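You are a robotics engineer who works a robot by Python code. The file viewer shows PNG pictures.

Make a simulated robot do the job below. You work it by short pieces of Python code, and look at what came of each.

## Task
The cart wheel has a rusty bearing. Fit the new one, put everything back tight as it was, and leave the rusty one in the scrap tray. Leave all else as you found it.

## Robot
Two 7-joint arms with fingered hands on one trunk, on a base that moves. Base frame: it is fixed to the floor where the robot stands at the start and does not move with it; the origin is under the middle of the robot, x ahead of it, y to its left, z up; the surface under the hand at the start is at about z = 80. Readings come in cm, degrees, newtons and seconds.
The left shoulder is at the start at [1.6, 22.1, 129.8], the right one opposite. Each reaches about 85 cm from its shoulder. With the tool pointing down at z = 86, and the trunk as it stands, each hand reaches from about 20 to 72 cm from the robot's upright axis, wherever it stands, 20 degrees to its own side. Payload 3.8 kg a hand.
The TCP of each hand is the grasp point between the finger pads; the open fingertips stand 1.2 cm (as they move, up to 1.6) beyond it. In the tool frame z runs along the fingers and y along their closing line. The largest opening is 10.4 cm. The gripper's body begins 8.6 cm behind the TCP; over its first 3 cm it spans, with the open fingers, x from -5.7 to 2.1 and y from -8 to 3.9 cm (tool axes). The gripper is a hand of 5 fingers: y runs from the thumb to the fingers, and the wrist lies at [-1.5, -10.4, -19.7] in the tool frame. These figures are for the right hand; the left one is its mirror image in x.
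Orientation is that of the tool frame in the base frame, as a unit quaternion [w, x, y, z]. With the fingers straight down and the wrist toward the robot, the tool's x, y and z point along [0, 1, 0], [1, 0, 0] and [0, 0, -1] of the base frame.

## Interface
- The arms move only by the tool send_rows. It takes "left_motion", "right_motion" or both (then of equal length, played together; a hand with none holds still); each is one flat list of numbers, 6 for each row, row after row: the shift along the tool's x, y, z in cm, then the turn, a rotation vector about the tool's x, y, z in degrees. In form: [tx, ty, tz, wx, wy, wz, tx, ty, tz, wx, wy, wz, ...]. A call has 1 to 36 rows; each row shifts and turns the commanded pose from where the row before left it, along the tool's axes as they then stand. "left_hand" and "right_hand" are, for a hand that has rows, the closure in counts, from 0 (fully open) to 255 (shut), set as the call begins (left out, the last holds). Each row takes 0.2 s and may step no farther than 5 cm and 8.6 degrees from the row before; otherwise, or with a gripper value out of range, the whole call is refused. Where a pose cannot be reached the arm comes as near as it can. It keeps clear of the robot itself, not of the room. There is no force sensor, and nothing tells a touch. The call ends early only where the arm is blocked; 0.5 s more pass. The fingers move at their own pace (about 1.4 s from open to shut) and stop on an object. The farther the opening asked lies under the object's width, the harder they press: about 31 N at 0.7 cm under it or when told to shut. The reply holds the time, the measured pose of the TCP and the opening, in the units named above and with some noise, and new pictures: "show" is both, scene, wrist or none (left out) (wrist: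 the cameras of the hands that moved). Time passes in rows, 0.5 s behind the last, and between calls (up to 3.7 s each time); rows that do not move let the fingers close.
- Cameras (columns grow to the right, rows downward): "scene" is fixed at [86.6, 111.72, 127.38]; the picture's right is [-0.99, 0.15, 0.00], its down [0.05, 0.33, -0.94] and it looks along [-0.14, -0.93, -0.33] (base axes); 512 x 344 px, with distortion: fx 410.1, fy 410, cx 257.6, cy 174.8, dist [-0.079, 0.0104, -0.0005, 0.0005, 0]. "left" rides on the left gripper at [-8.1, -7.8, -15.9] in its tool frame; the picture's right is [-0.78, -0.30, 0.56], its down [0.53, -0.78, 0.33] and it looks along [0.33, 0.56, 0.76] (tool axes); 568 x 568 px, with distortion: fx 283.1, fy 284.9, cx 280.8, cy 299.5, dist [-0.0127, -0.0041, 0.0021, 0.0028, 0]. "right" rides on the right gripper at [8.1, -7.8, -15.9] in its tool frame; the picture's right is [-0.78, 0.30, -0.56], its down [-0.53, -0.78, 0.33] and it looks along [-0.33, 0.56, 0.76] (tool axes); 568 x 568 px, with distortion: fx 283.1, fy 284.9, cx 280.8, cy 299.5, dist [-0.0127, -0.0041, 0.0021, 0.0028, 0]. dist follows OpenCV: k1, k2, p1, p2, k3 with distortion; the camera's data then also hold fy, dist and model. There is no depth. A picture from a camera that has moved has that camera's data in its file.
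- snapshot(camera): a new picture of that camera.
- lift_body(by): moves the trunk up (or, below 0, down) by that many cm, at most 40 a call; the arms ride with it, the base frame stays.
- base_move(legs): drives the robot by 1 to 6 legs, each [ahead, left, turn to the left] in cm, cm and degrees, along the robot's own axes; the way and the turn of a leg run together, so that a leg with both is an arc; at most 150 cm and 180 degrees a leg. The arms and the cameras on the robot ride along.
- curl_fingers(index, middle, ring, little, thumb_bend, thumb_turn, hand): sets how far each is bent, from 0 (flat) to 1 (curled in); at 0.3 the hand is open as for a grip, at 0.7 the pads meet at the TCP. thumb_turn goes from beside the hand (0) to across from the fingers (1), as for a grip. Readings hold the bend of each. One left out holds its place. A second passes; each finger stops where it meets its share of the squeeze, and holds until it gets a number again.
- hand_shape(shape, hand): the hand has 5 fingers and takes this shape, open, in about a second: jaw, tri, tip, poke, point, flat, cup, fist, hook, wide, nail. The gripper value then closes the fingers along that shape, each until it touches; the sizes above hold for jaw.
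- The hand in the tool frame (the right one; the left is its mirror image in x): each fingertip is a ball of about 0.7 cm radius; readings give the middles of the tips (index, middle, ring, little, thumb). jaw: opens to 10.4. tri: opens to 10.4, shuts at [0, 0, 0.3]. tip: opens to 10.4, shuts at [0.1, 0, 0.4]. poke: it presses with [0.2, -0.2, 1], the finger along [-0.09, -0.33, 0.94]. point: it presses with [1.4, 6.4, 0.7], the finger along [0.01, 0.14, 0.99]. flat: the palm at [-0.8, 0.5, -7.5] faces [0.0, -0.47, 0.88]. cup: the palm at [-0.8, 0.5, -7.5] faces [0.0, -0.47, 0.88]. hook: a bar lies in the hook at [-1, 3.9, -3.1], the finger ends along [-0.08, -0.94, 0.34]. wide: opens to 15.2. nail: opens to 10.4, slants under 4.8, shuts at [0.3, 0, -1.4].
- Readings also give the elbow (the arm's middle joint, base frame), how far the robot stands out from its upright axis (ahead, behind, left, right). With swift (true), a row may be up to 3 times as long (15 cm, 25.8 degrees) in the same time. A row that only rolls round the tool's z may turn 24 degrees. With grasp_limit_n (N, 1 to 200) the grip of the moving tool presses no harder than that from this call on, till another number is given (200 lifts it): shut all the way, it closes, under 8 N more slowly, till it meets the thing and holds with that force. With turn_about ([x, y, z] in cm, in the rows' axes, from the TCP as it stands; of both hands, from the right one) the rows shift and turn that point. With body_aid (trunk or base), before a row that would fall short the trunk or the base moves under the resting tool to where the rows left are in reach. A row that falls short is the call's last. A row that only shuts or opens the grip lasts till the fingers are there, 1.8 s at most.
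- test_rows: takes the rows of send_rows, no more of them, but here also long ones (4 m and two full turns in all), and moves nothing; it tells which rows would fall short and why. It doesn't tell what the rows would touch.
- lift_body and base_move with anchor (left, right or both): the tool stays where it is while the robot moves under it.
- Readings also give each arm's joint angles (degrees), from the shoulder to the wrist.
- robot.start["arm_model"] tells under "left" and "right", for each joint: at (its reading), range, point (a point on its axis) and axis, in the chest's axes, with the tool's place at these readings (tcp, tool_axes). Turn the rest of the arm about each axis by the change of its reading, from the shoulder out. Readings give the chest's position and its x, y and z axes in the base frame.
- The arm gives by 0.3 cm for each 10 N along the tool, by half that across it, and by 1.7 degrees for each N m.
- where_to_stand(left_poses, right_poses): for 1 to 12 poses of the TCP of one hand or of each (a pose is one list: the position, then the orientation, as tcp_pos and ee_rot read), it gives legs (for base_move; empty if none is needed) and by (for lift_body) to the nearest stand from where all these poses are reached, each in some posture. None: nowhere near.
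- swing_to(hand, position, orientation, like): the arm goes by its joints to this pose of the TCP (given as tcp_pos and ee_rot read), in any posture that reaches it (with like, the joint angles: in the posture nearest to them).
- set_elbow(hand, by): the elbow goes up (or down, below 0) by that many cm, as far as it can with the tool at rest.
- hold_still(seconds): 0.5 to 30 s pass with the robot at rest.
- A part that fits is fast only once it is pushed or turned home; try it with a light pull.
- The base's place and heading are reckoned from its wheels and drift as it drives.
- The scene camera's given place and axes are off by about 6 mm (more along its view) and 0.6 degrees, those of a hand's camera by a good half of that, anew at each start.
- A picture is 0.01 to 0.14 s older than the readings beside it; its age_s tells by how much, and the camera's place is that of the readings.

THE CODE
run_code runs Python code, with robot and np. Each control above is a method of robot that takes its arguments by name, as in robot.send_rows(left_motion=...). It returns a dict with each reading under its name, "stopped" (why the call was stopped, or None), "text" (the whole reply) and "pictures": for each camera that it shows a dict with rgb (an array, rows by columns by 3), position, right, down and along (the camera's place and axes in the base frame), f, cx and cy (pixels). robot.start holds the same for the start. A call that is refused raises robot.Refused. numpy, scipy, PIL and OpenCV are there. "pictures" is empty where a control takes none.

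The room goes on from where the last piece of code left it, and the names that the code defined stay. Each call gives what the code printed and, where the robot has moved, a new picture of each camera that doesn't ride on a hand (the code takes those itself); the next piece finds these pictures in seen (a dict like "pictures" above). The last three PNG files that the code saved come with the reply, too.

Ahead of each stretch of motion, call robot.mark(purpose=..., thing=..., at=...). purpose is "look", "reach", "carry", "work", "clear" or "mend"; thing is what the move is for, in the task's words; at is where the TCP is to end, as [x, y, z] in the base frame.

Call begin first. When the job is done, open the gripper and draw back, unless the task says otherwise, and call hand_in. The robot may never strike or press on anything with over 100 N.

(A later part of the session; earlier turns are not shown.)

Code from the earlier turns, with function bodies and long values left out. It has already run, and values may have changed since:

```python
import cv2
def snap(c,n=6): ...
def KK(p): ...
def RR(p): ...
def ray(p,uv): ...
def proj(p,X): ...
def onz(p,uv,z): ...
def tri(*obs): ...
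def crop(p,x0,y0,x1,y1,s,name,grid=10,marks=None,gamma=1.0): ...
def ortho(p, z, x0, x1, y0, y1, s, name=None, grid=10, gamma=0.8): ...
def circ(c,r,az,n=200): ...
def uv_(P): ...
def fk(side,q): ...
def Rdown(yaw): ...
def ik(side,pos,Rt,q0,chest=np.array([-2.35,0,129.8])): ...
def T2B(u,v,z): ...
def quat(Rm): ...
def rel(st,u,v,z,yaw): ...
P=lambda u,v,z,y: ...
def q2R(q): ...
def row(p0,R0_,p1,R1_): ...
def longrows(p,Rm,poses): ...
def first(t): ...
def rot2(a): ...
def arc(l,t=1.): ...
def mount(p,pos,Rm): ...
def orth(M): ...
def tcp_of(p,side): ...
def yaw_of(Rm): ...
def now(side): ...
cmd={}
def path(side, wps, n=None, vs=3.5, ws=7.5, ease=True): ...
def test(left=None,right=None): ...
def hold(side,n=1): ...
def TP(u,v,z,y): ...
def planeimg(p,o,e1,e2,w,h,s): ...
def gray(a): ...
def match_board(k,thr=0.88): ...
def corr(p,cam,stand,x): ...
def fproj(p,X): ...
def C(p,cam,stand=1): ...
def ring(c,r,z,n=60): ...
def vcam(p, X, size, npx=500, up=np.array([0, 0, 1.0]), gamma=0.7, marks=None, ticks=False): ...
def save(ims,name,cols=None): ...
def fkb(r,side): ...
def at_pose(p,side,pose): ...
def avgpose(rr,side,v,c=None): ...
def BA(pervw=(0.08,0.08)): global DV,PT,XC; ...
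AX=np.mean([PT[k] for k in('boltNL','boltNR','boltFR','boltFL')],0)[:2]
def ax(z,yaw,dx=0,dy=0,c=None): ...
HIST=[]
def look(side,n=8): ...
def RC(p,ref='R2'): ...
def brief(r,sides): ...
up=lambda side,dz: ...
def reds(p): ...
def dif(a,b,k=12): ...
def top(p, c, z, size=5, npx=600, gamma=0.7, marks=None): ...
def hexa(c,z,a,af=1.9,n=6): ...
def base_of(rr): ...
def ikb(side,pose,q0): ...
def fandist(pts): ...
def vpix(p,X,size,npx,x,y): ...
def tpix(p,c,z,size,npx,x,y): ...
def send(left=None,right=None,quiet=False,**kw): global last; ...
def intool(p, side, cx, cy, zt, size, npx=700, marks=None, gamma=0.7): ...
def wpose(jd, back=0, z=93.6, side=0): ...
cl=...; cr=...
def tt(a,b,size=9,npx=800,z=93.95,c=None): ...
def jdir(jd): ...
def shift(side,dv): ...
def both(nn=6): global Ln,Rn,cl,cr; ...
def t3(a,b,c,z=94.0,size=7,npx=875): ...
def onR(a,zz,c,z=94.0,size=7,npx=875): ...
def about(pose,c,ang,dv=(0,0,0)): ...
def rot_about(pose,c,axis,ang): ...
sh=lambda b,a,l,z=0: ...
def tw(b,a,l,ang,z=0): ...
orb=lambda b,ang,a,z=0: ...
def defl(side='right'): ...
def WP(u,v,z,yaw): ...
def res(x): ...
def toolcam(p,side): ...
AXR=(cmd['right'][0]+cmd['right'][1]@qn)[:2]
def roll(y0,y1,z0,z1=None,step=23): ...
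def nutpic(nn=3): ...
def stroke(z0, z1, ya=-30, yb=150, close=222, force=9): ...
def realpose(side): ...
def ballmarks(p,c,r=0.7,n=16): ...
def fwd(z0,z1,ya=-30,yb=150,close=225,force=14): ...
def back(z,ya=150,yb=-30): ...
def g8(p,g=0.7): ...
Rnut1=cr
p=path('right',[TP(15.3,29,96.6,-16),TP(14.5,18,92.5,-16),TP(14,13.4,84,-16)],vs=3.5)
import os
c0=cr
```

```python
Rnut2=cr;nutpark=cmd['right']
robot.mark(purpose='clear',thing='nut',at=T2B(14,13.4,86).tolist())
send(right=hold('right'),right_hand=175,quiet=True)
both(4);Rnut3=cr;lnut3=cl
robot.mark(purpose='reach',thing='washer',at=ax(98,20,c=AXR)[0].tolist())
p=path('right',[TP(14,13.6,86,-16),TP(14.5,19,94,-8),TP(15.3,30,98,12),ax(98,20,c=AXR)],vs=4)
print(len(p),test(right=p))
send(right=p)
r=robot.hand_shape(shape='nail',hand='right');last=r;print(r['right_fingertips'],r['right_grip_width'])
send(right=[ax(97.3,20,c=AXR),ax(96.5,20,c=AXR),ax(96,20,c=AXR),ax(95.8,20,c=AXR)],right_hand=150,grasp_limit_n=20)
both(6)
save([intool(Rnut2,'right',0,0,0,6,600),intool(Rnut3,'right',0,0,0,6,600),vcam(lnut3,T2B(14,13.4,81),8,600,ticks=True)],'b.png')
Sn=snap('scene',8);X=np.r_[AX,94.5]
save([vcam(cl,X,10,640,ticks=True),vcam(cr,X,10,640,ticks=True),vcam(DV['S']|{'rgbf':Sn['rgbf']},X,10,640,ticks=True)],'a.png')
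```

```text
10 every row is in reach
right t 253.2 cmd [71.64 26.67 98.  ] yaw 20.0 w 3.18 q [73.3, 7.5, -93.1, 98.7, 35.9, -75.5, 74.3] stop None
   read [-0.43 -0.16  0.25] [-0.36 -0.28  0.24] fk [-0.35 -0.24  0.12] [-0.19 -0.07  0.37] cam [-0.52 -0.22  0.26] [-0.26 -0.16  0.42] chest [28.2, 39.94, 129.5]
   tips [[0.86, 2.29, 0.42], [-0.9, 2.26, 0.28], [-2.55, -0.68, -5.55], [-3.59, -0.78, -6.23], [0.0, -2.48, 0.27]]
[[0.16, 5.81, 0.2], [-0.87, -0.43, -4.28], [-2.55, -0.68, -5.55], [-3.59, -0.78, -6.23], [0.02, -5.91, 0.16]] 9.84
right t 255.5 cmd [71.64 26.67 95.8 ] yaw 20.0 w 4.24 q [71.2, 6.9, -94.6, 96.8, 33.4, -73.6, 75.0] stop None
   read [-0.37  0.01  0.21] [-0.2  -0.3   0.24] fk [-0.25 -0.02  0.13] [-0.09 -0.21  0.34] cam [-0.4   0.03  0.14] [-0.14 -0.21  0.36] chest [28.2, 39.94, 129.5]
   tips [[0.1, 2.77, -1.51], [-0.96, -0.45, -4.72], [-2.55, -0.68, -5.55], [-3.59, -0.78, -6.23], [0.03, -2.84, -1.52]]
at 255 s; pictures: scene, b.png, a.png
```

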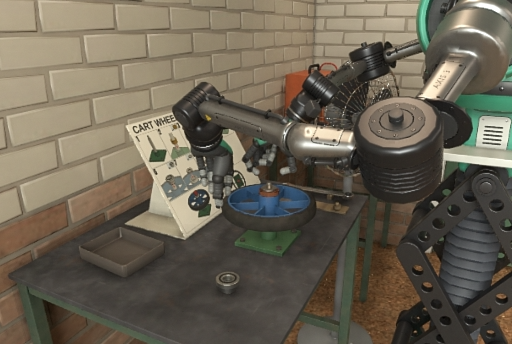

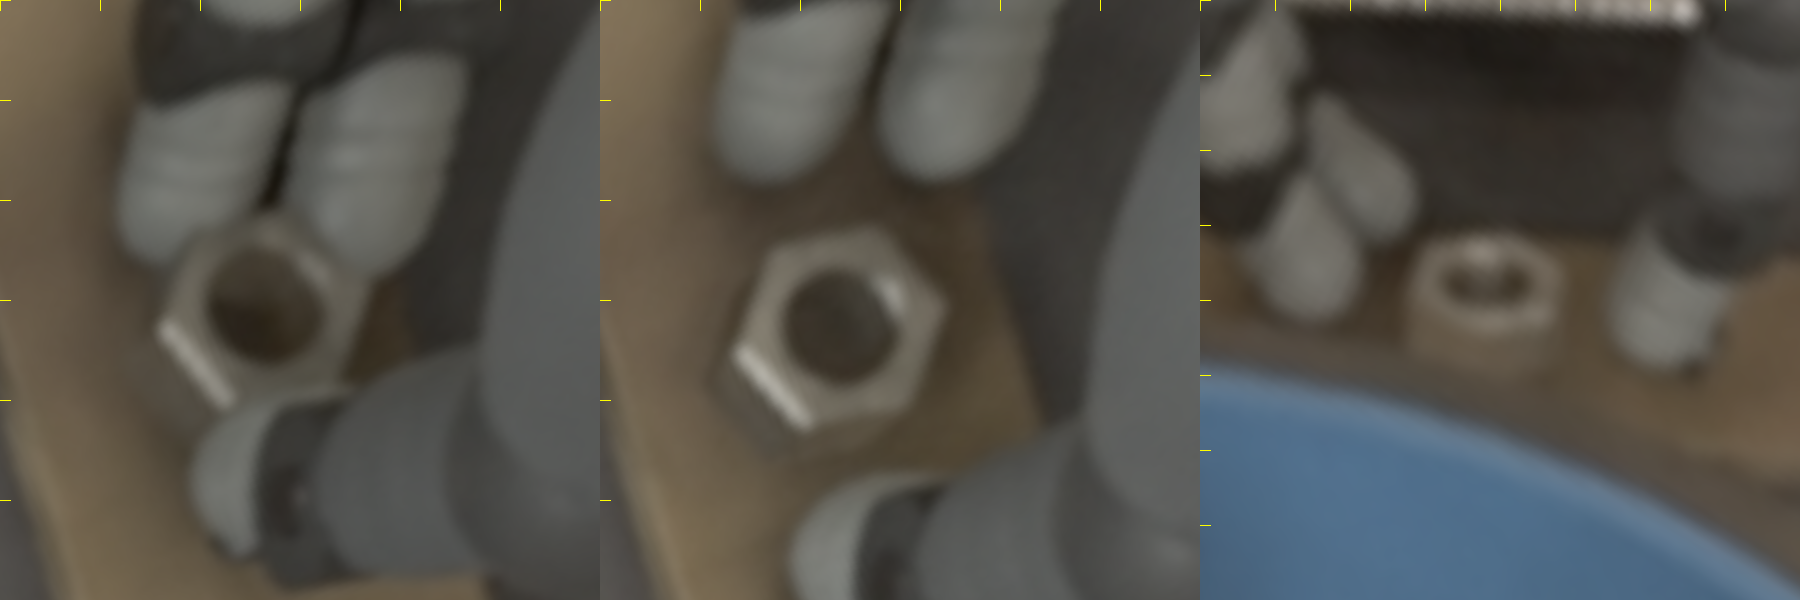

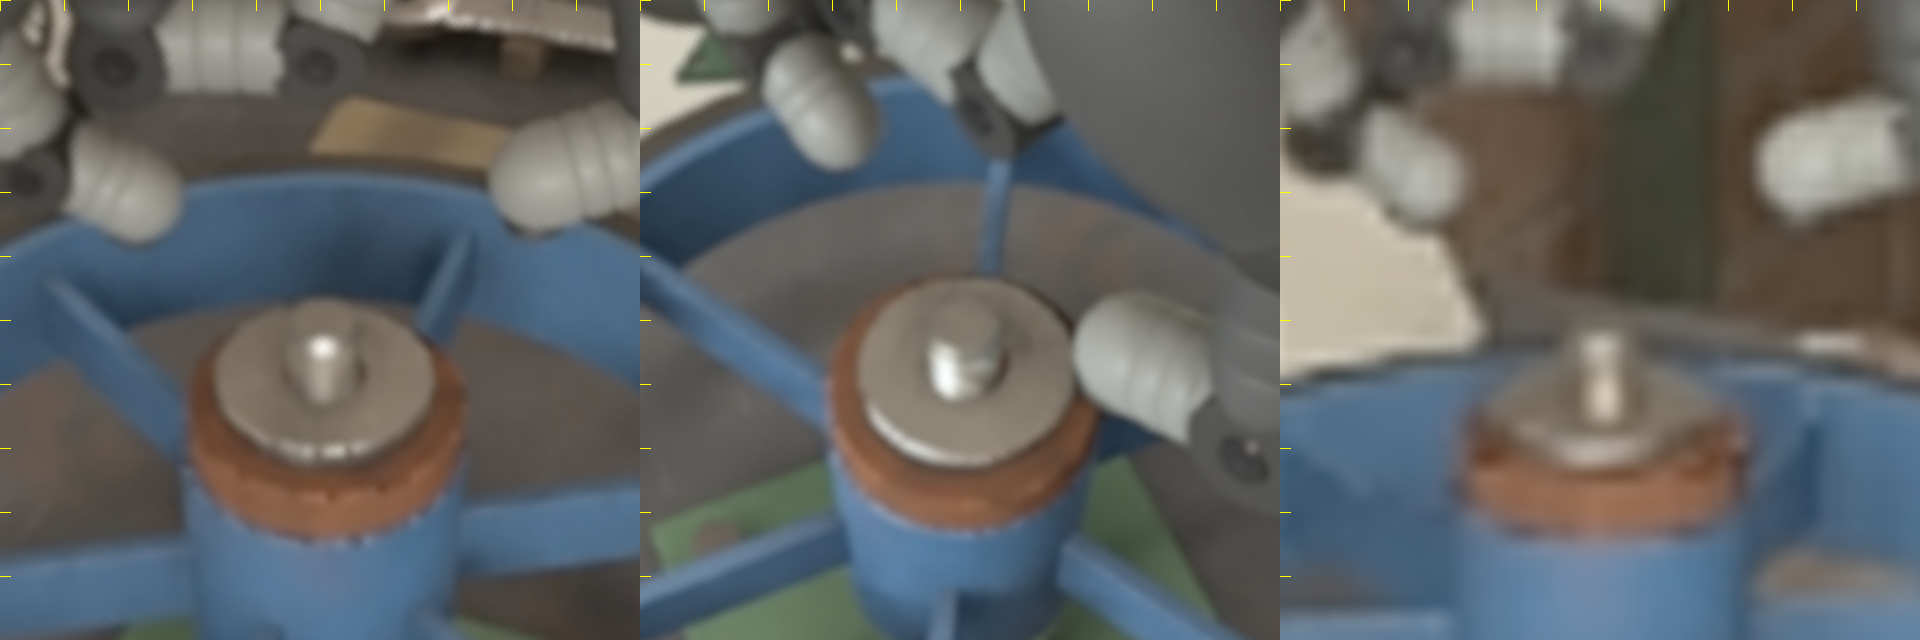

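```python
cs=DV['S']|{'rgbf':Sn['rgbf']}
def t3v(X,size,npx,pl=None,pr=None,ps=None):
    obs=[(c,vpix(c,X,size,npx,*q)) for c,q in((cl,pl),(cr,pr),(cs,ps)) if q is not None]
    return tri(*obs)
I=t3v(X,10,640,(139,198),(198,130),(145,182));T=t3v(X,10,640,(538,186),(485,345),(520,172));W=t3v(X,10,640,(325,378),(326,365),(323,408));S_=t3v(X,10,640,(323,322),(326,325),(322,332))
for n_,q in(('I',I),('T',T),('W',W),('S',S_)): print(n_,q)
Rm=cmd['right'][1]
print('in tool axes rel. washer top',Rm.T@(I[0]-W[0]),Rm.T@(T[0]-W[0]))
I=t3v(X,10,640,(139,198),(198,130));T=t3v(X,10,640,(538,186),(485,345));W=t3v(X,10,640,(325,378),(326,365))
print('LR only',W,Rm.T@(I[0]-W[0]),Rm.T@(T[0]-W[0]))
```

```text
I (array([74.34, 26.02, 96.73]), [array([0.3, 0.8]), array([0.5, 0. ]), array([ 0.1, -0.2])])
T (array([68.7 , 27.44, 97.05]), [array([-0.9,  0.8]), array([-0.9,  0.9]), array([ 0.1, -0.2])])
W (array([71.66, 26.59, 93.03]), [array([0.1, 0.9]), array([0. , 0.6]), array([ 0. , -0.3])])
S (array([71.68, 26.62, 94.29]), [array([0.2, 0.6]), array([0.2, 0.2]), array([ 0. , -0.1])])
in tool axes rel. washer top [ 0.10961839  2.7377516  -3.7       ] [ 0.09254629 -3.07823573 -4.02      ]
LR only (array([71.65, 26.7 , 93.22]), [array([0., 0.]), array([ 0., -0.])]) [ 0.07560793  2.72578125 -3.61      ] [ 0.05625565 -3.05866561 -3.94      ]
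at 255 s; pictures: none, as the robot has not moved
```

```python
wz=lambda z:ax(z,20,dx=0,dy=-0.08,c=AXR)
robot.mark(purpose='reach',thing='washer',at=wz(92.5)[0].tolist())
send(right=[wz(z) for z in(95.2,94.2,93.4,92.9,92.6,92.5)],right_hand=159,grasp_limit_n=20)
print(defl())
def three(X,size=8,name='a.png',n=6):
    global Sn,cs
    both(n);Sn=snap('scene',8);cs=DV['S']|{'rgbf':Sn['rgbf']}
    save([vcam(cl,X,size,640,ticks=True),vcam(cr,X,size,640,ticks=True),vcam(cs,X,size,640,ticks=True)],name)
X=np.r_[AX,93.2];three(X)
```

```text
right t 257.1 cmd [71.72 26.65 92.5 ] yaw 20.0 w 3.96 q [69.1, 6.2, -97.6, 93.2, 30.6, -69.8, 76.3] stop None
   read [-0.18 -0.1   0.08] [-0.29 -0.37  0.24] fk [-0.23 -0.02 -0.  ] [-0.2  -0.3   0.25] cam [-0.24 -0.19 -0.14] [-0.09 -0.27  0.39] chest [28.06, 40.18, 129.46]
   tips [[0.24, 2.68, -1.25], [-0.96, -0.45, -4.72], [-2.51, -0.82, -5.48], [-3.59, -0.78, -6.23], [0.07, -2.77, -1.47]]
(array([-0.15, -0.18,  0.02]), array([-0.35, -0.11, -0.29]))
at 257 s; pictures: scene, a.png
```

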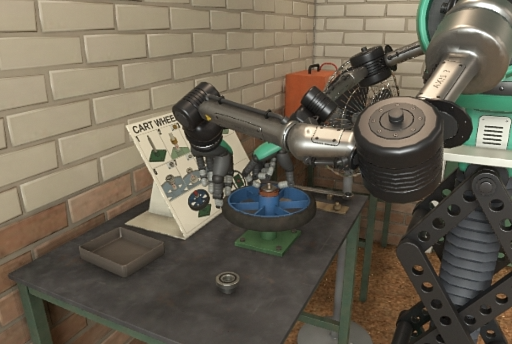

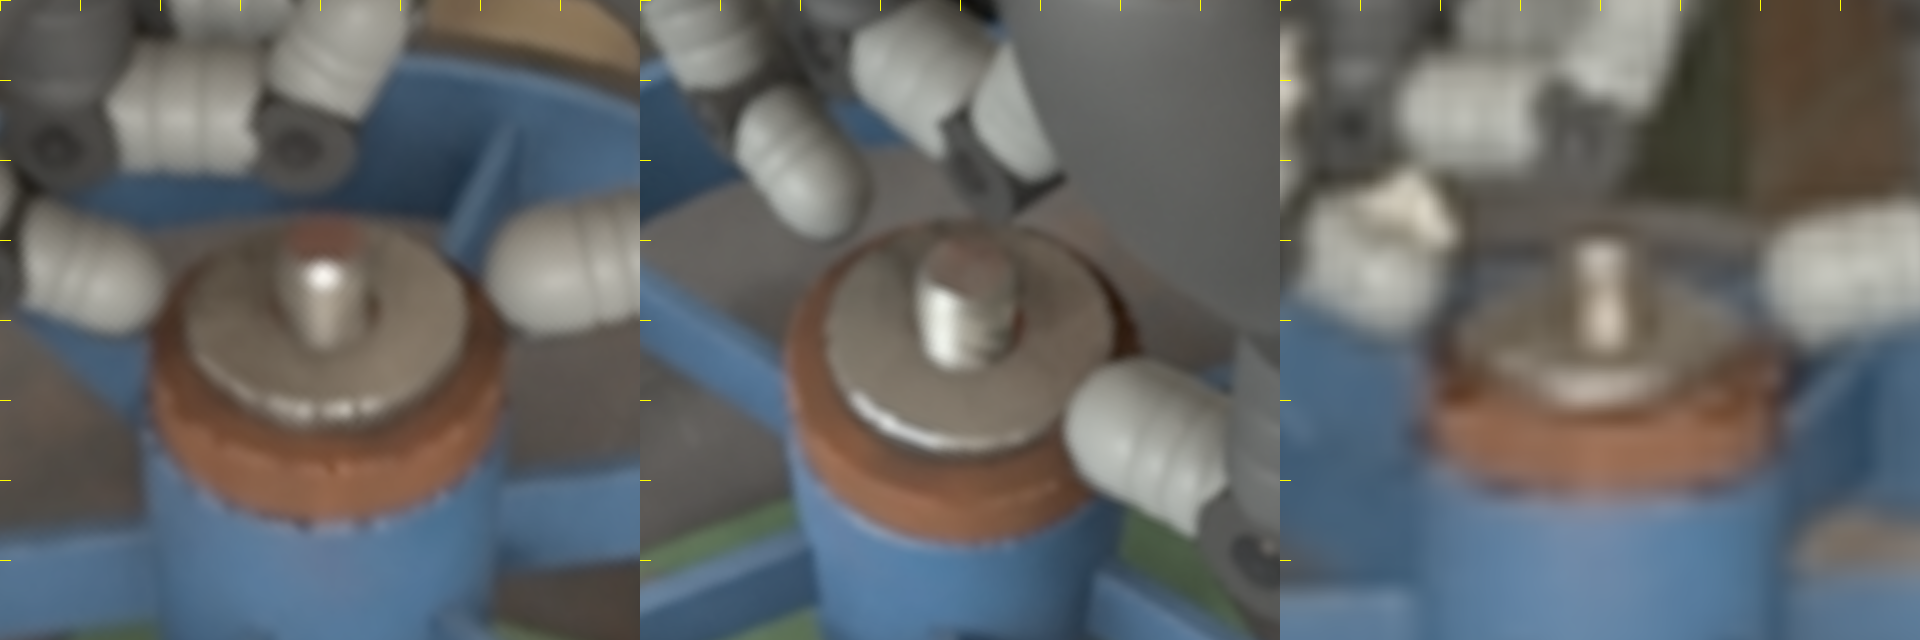

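```python
I=t3v(X,8,640,(113,283),(180,185),(118,280));T=t3v(X,8,640,(545,273),(490,425),(538,278));W=t3v(X,8,640,(326,320),(330,325),(323,335))
for n_,q in(('I',I),('T',T),('W',W)): print(n_,q)
print('rel. washer top',Rm.T@(I[0]-W[0]),Rm.T@(T[0]-W[0]))
cprev=C(HIST[-2][1],'right')
save([intool(cprev,'right',0,0,-1.5,10,800),intool(cr,'right',0,0,-1.5,10,800)],'b.png')
print(last['right_bend'])
```

```text
I (array([74.21, 26.12, 93.72]), [array([0.5, 0.6]), array([0.4, 0.3]), array([-0.1, -0.2])])
T (array([69.06, 27.36, 93.85]), [array([0.3, 0.9]), array([ 0.8, -0.1]), array([ 0.2, -0.1])])
W (array([71.66, 26.58, 92.98]), [array([0. , 0.7]), array([0.1, 0.4]), array([ 0.1, -0.2])])
rel. washer top [ 0.18410025  2.58460966 -0.74      ] [ 0.11363484 -2.71210013 -0.87      ]
[0.65, 0.93, 0.95, 0.96, 0.43, 1.0]
at 257 s; pictures: b.png
```

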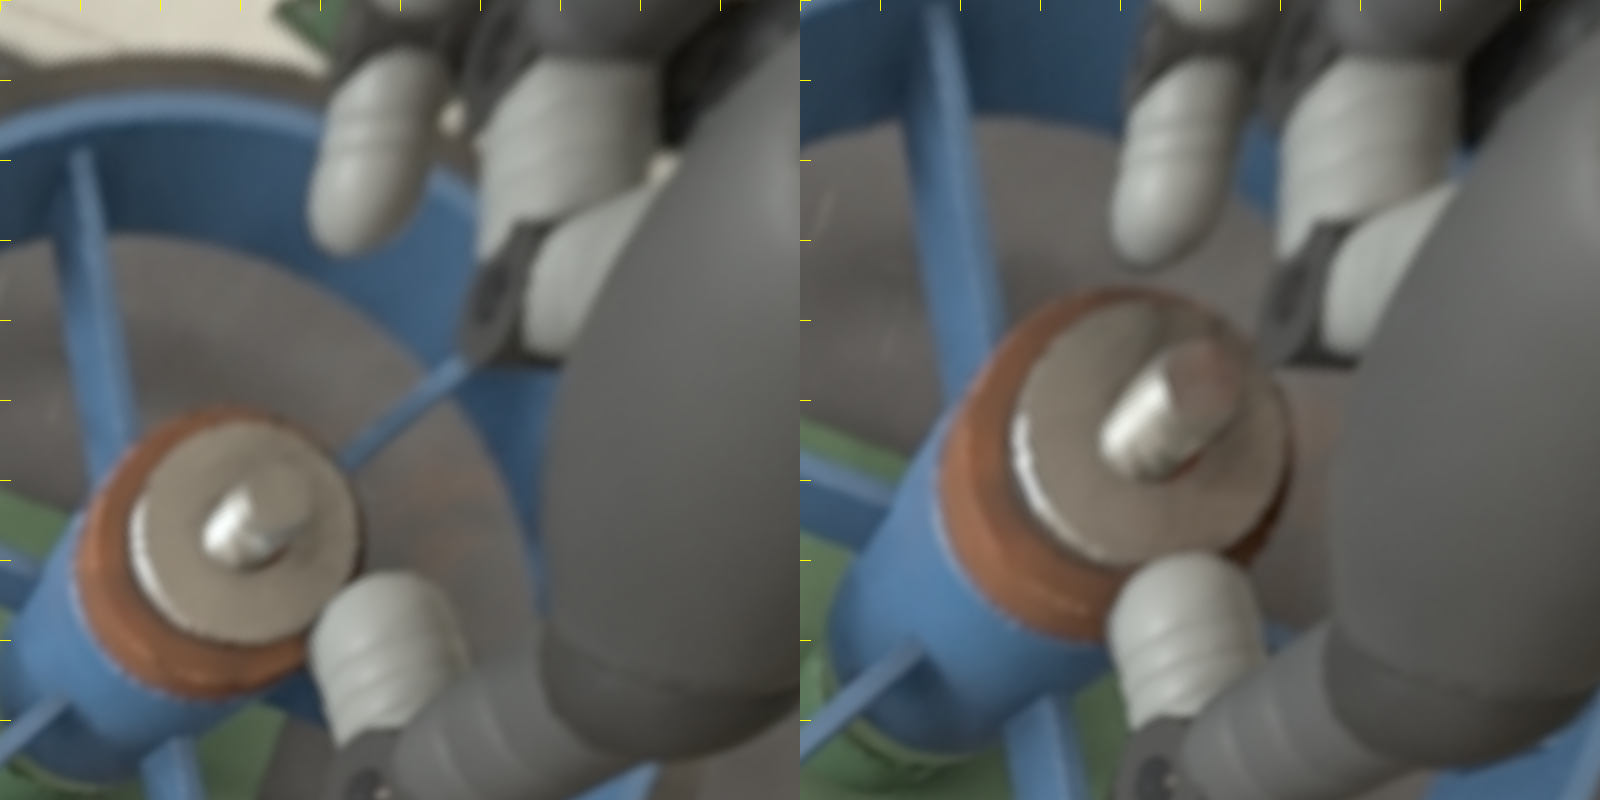

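```python
wz=lambda z:ax(z,20,dx=0.12,dy=-0.1,c=AXR)
c0=cr
send(right=[wz(92.2),wz(92.0)])
print(defl());three(X)
save([intool(c0,'right',0,0,-1.5,10,800),intool(cr,'right',0,0,-1.5,10,800)],'b.png')
```

```text
right t 257.7 cmd [71.71 26.53 92.  ] yaw 20.0 w 3.96 q [68.7, 6.0, -97.8, 92.8, 30.2, -69.5, 76.4] stop None
   read [-0.32 -0.01  0.29] [-0.29 -0.37  0.24] fk [-0.23  0.22  0.14] [-0.16 -0.3   0.3 ] cam [-0.31 -0.03  0.22] [-0.24 -0.14  0.46] chest [28.05, 40.18, 129.46]
   tips [[0.24, 2.68, -1.25], [-0.96, -0.45, -4.72], [-2.51, -0.82, -5.48], [-3.59, -0.78, -6.23], [0.07, -2.77, -1.47]]
(array([-0.01, -0.29, -0.22]), array([-0.32, -0.16, -0.33]))
at 258 s; pictures: scene, a.png, b.png
```

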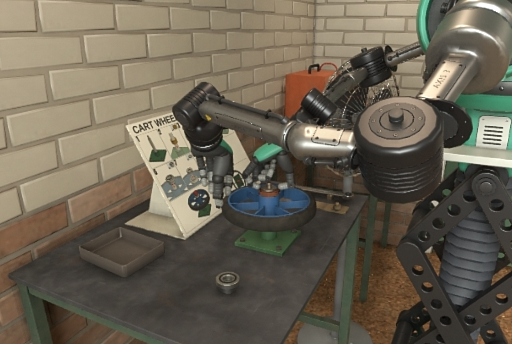

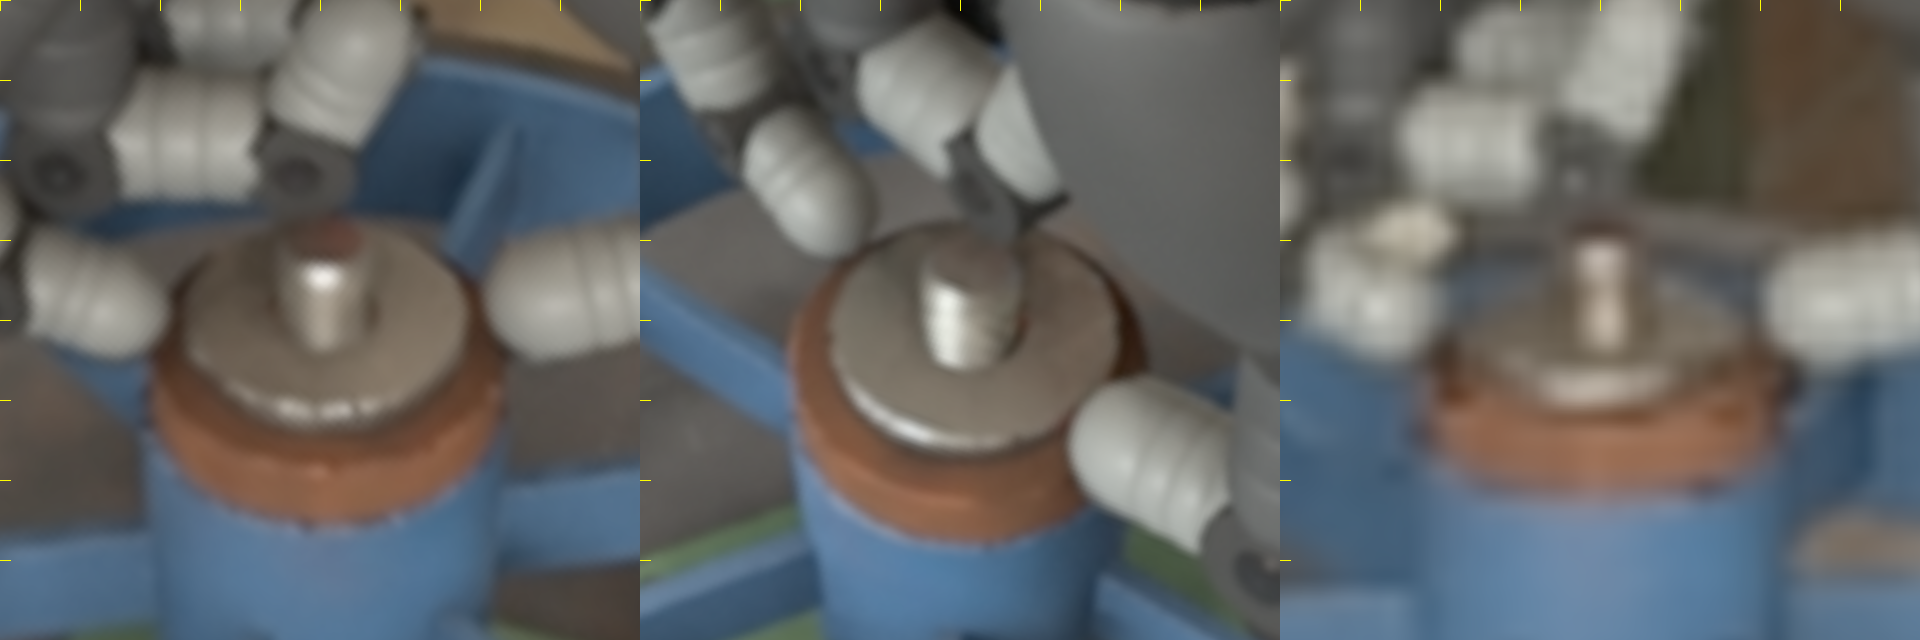

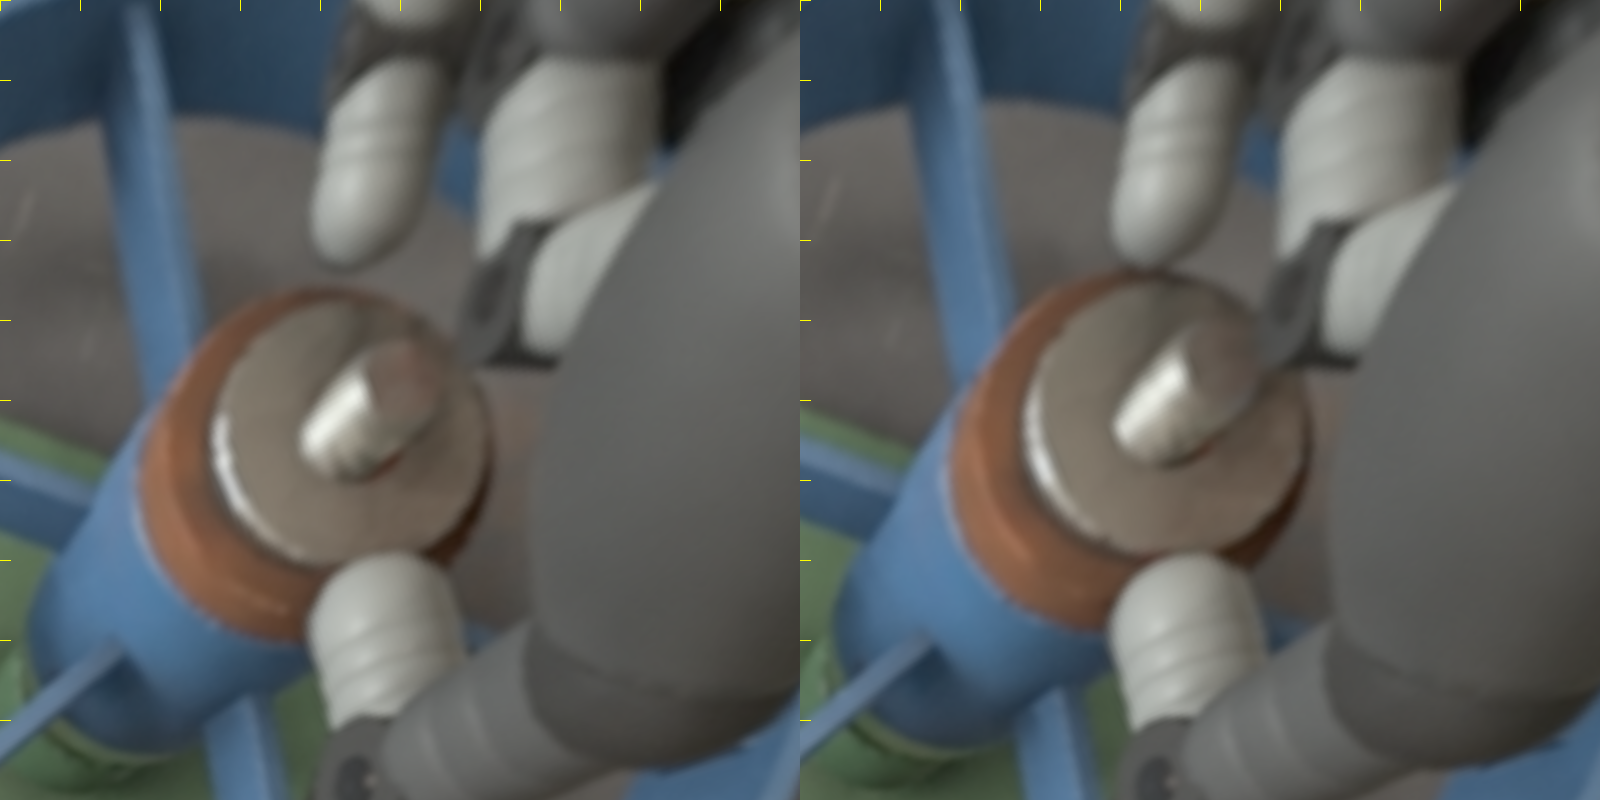

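```python
robot.mark(purpose='carry',thing='washer',at=wz(92.6)[0].tolist())
c0=cr
send(right=hold('right'),right_hand=255,grasp_limit_n=5)
print(defl());three(X)
save([intool(c0,'right',0,0,-1.5,10,800),intool(cr,'right',0,0,-1.5,10,800)],'b.png')
```

```text
right t 258.5 cmd [71.71 26.53 92.  ] yaw 20.0 w 3.94 q [68.6, 6.0, -97.9, 92.8, 30.2, -69.5, 76.4] stop None
   read [-0.3  -0.01  0.24] [-0.29 -0.37  0.24] fk [-0.32  0.24 -0.02] [-0.16 -0.16  0.34] cam [-0.3  -0.02  0.18] [-0.24 -0.15  0.45] chest [28.06, 40.17, 129.45]
   tips [[0.23, 2.62, -1.33], [-0.9, -0.4, -4.95], [-2.52, -0.72, -5.74], [-3.67, -0.88, -6.42], [0.07, -2.77, -1.47]]
(array([-0.01, -0.32, -0.13]), array([-0.28, -0.17, -0.34]))
at 258 s; pictures: scene, a.png, b.png
```

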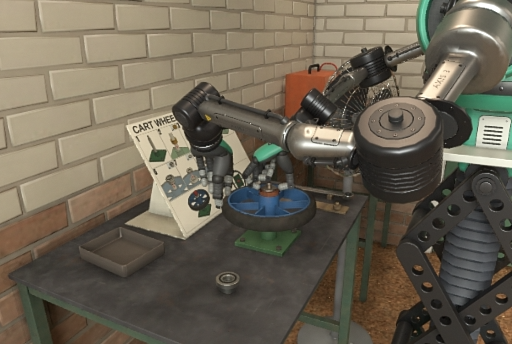

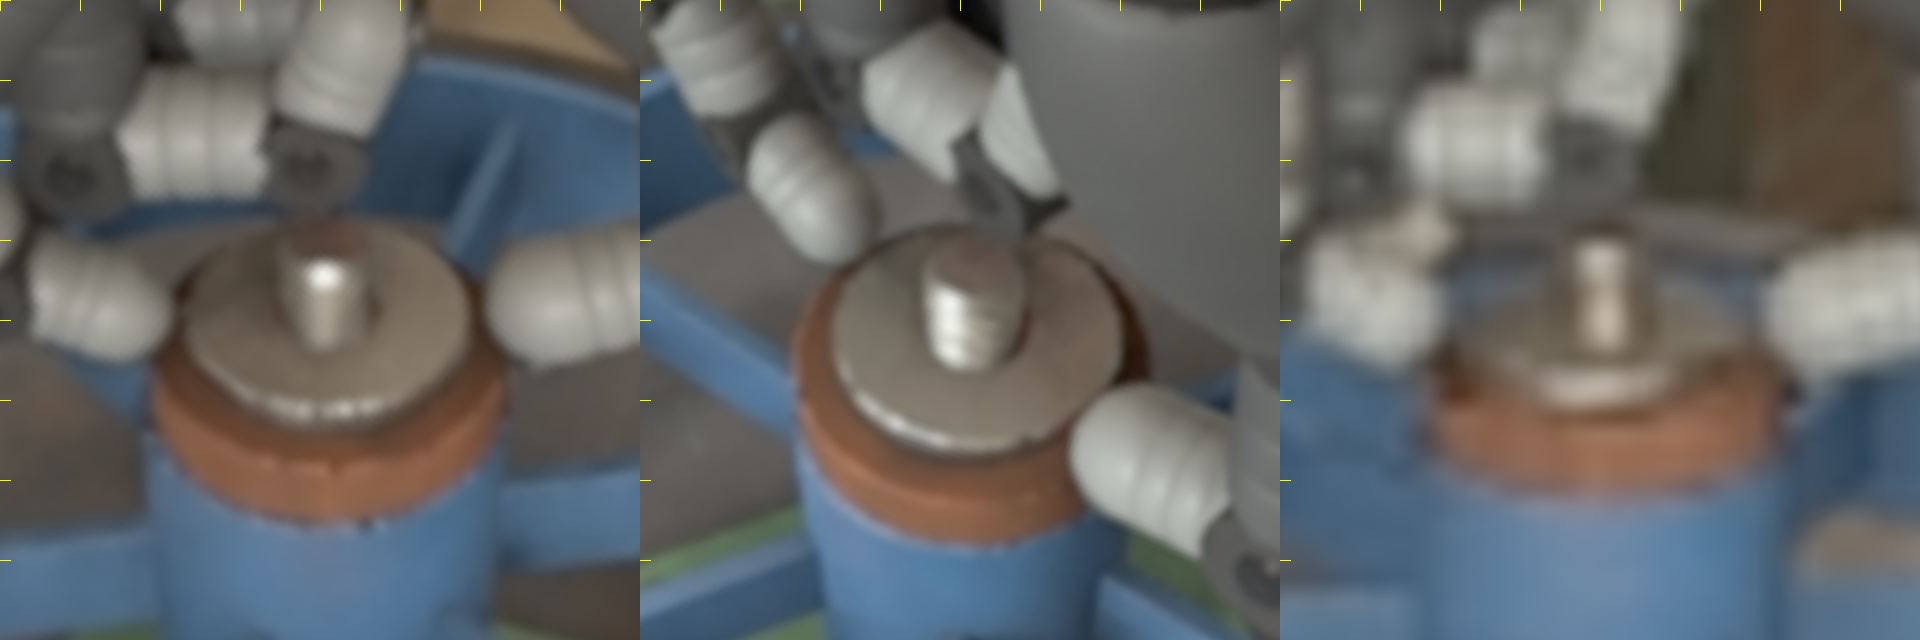

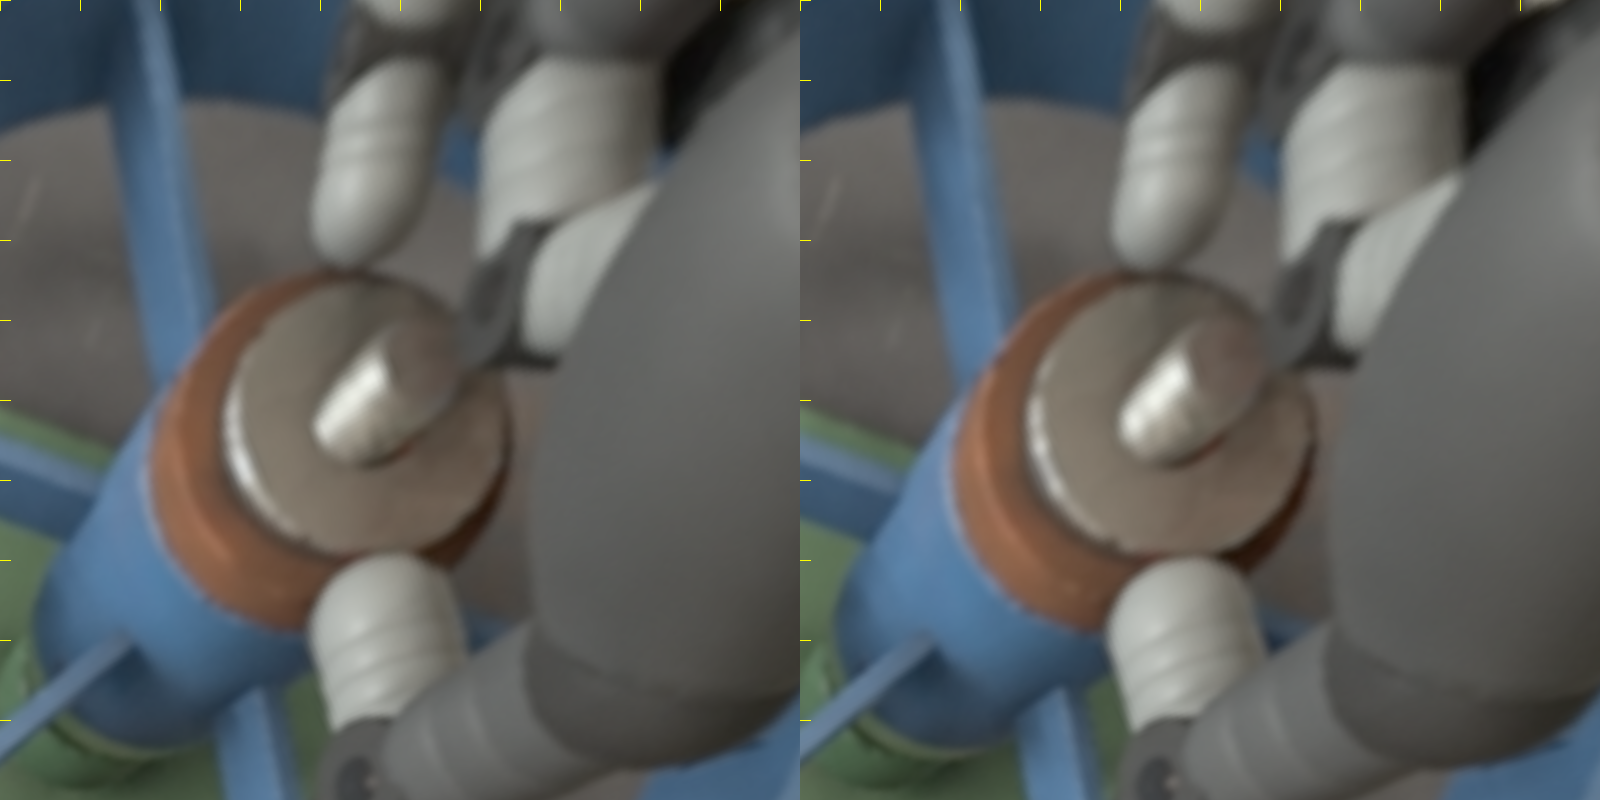

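```python
c0=cr
send(right=[wz(92.1),wz(92.2),wz(92.2)])
print(defl());three(X)
save([intool(c0,'right',0,0,-1.5,10,800),intool(cr,'right',0,0,-1.5,10,800)],'b.png')
```

```text
right t 259.4 cmd [71.71 26.53 92.2 ] yaw 20.0 w 3.94 q [68.7, 6.0, -97.8, 92.8, 30.2, -69.5, 76.4] stop None
   read [-0.3  -0.    0.06] [-0.2  -0.3   0.24] fk [-0.23  0.22 -0.08] [-0.16 -0.3   0.3 ] cam [-0.3  -0.02 -0.01] [-0.22 -0.1   0.45] chest [28.06, 40.18, 129.45]
   tips [[0.23, 2.62, -1.33], [-0.91, -0.32, -5.72], [-2.52, -0.59, -6.33], [-3.55, -0.69, -6.96], [0.07, -2.77, -1.47]]
(array([-0.  , -0.28,  0.01]), array([-0.27, -0.13, -0.33]))
at 259 s; pictures: scene, a.png, b.png
```

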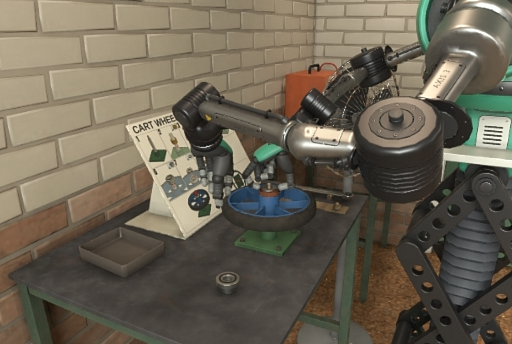

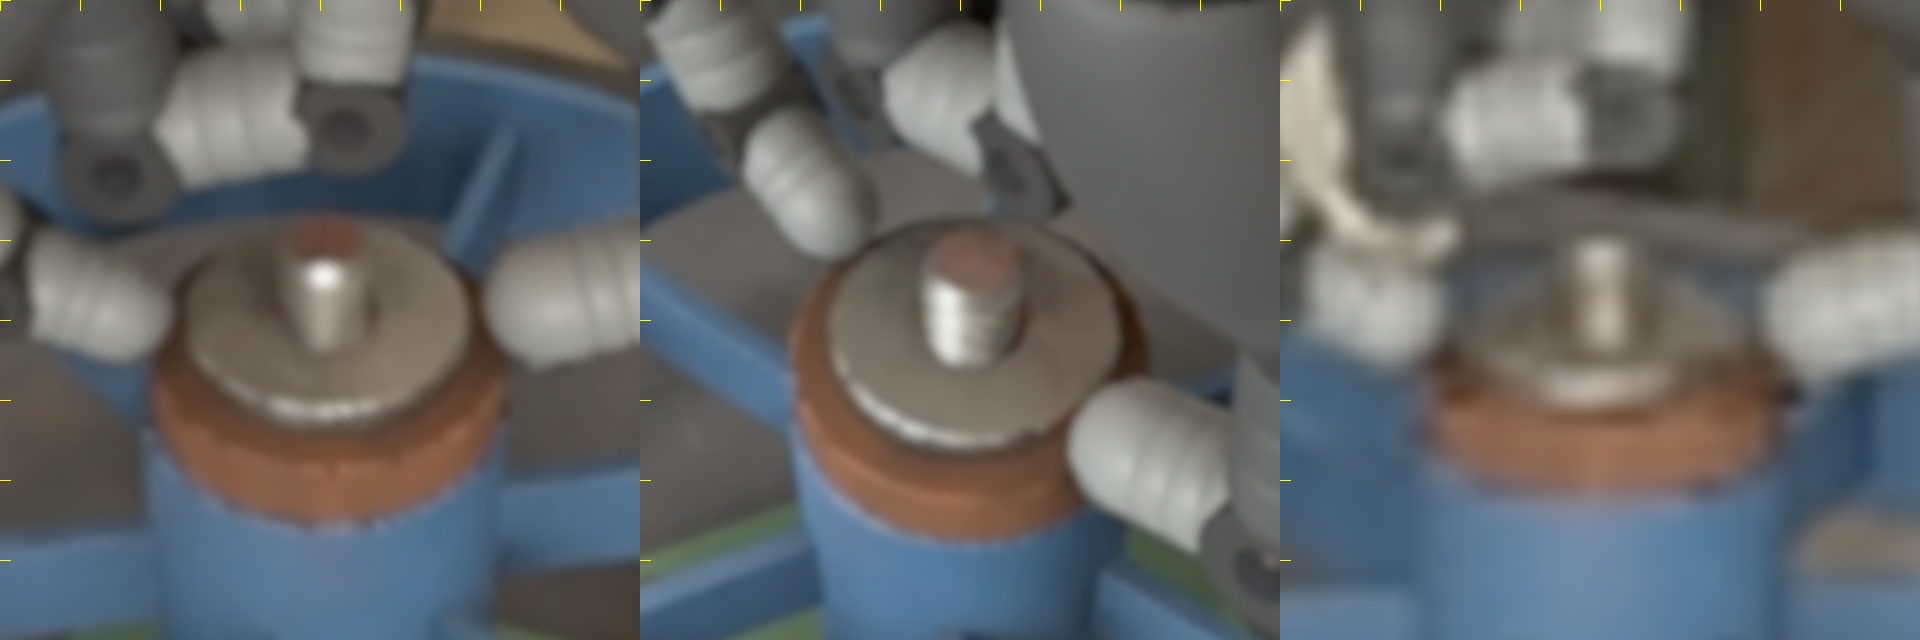

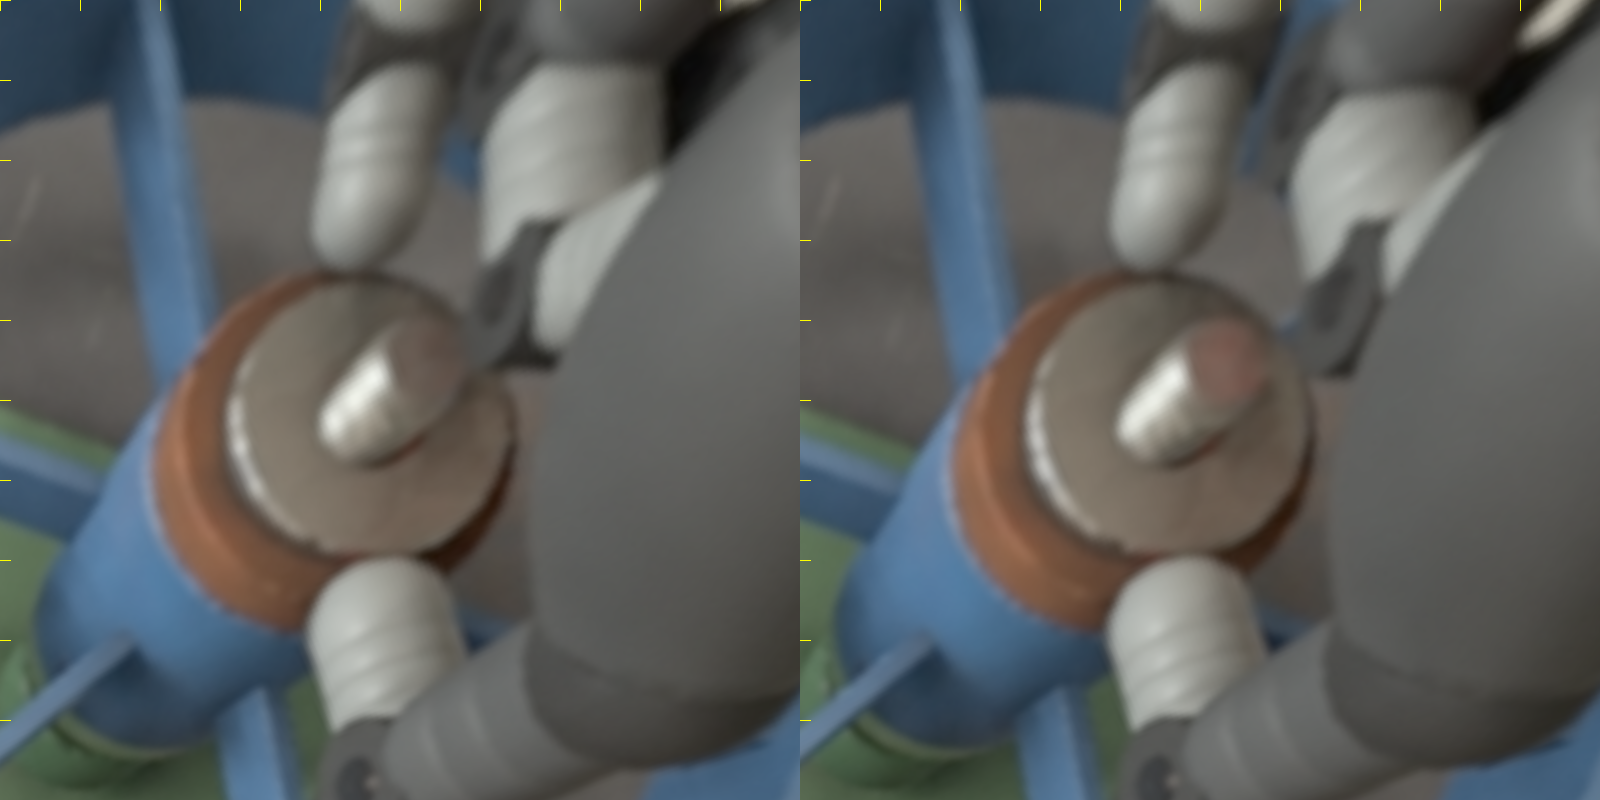

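```python
c0=cr
send(right=[wz(92.35),wz(92.5),wz(92.5)])
print(defl());three(X)
save([intool(c0,'right',0,0,-1.5,10,800),intool(cr,'right',0,0,-1.5,10,800)],'b.png')
```

```text
right t 260.5 cmd [71.71 26.53 92.5 ] yaw 20.0 w 2.44 q [69.0, 6.1, -97.4, 93.3, 30.5, -70.0, 76.3] stop None
   read [-0.05  0.17  0.21] [-0.29 -0.37  0.24] fk [-0.21  0.25  0.11] [-0.14 -0.38  0.25] cam [-0.34  0.14  0.08] [-0.08 -0.29  0.32] chest [28.06, 40.19, 129.46]
   tips [[0.31, 1.72, -1.41], [-0.84, -0.45, -4.7], [-2.53, -0.72, -5.52], [-3.63, -0.82, -6.24], [0.17, -2.01, -1.47]]
(array([ 0.14, -0.24, -0.14]), array([-0.38, -0.08, -0.27]))
at 261 s; pictures: scene, a.png, b.png
```

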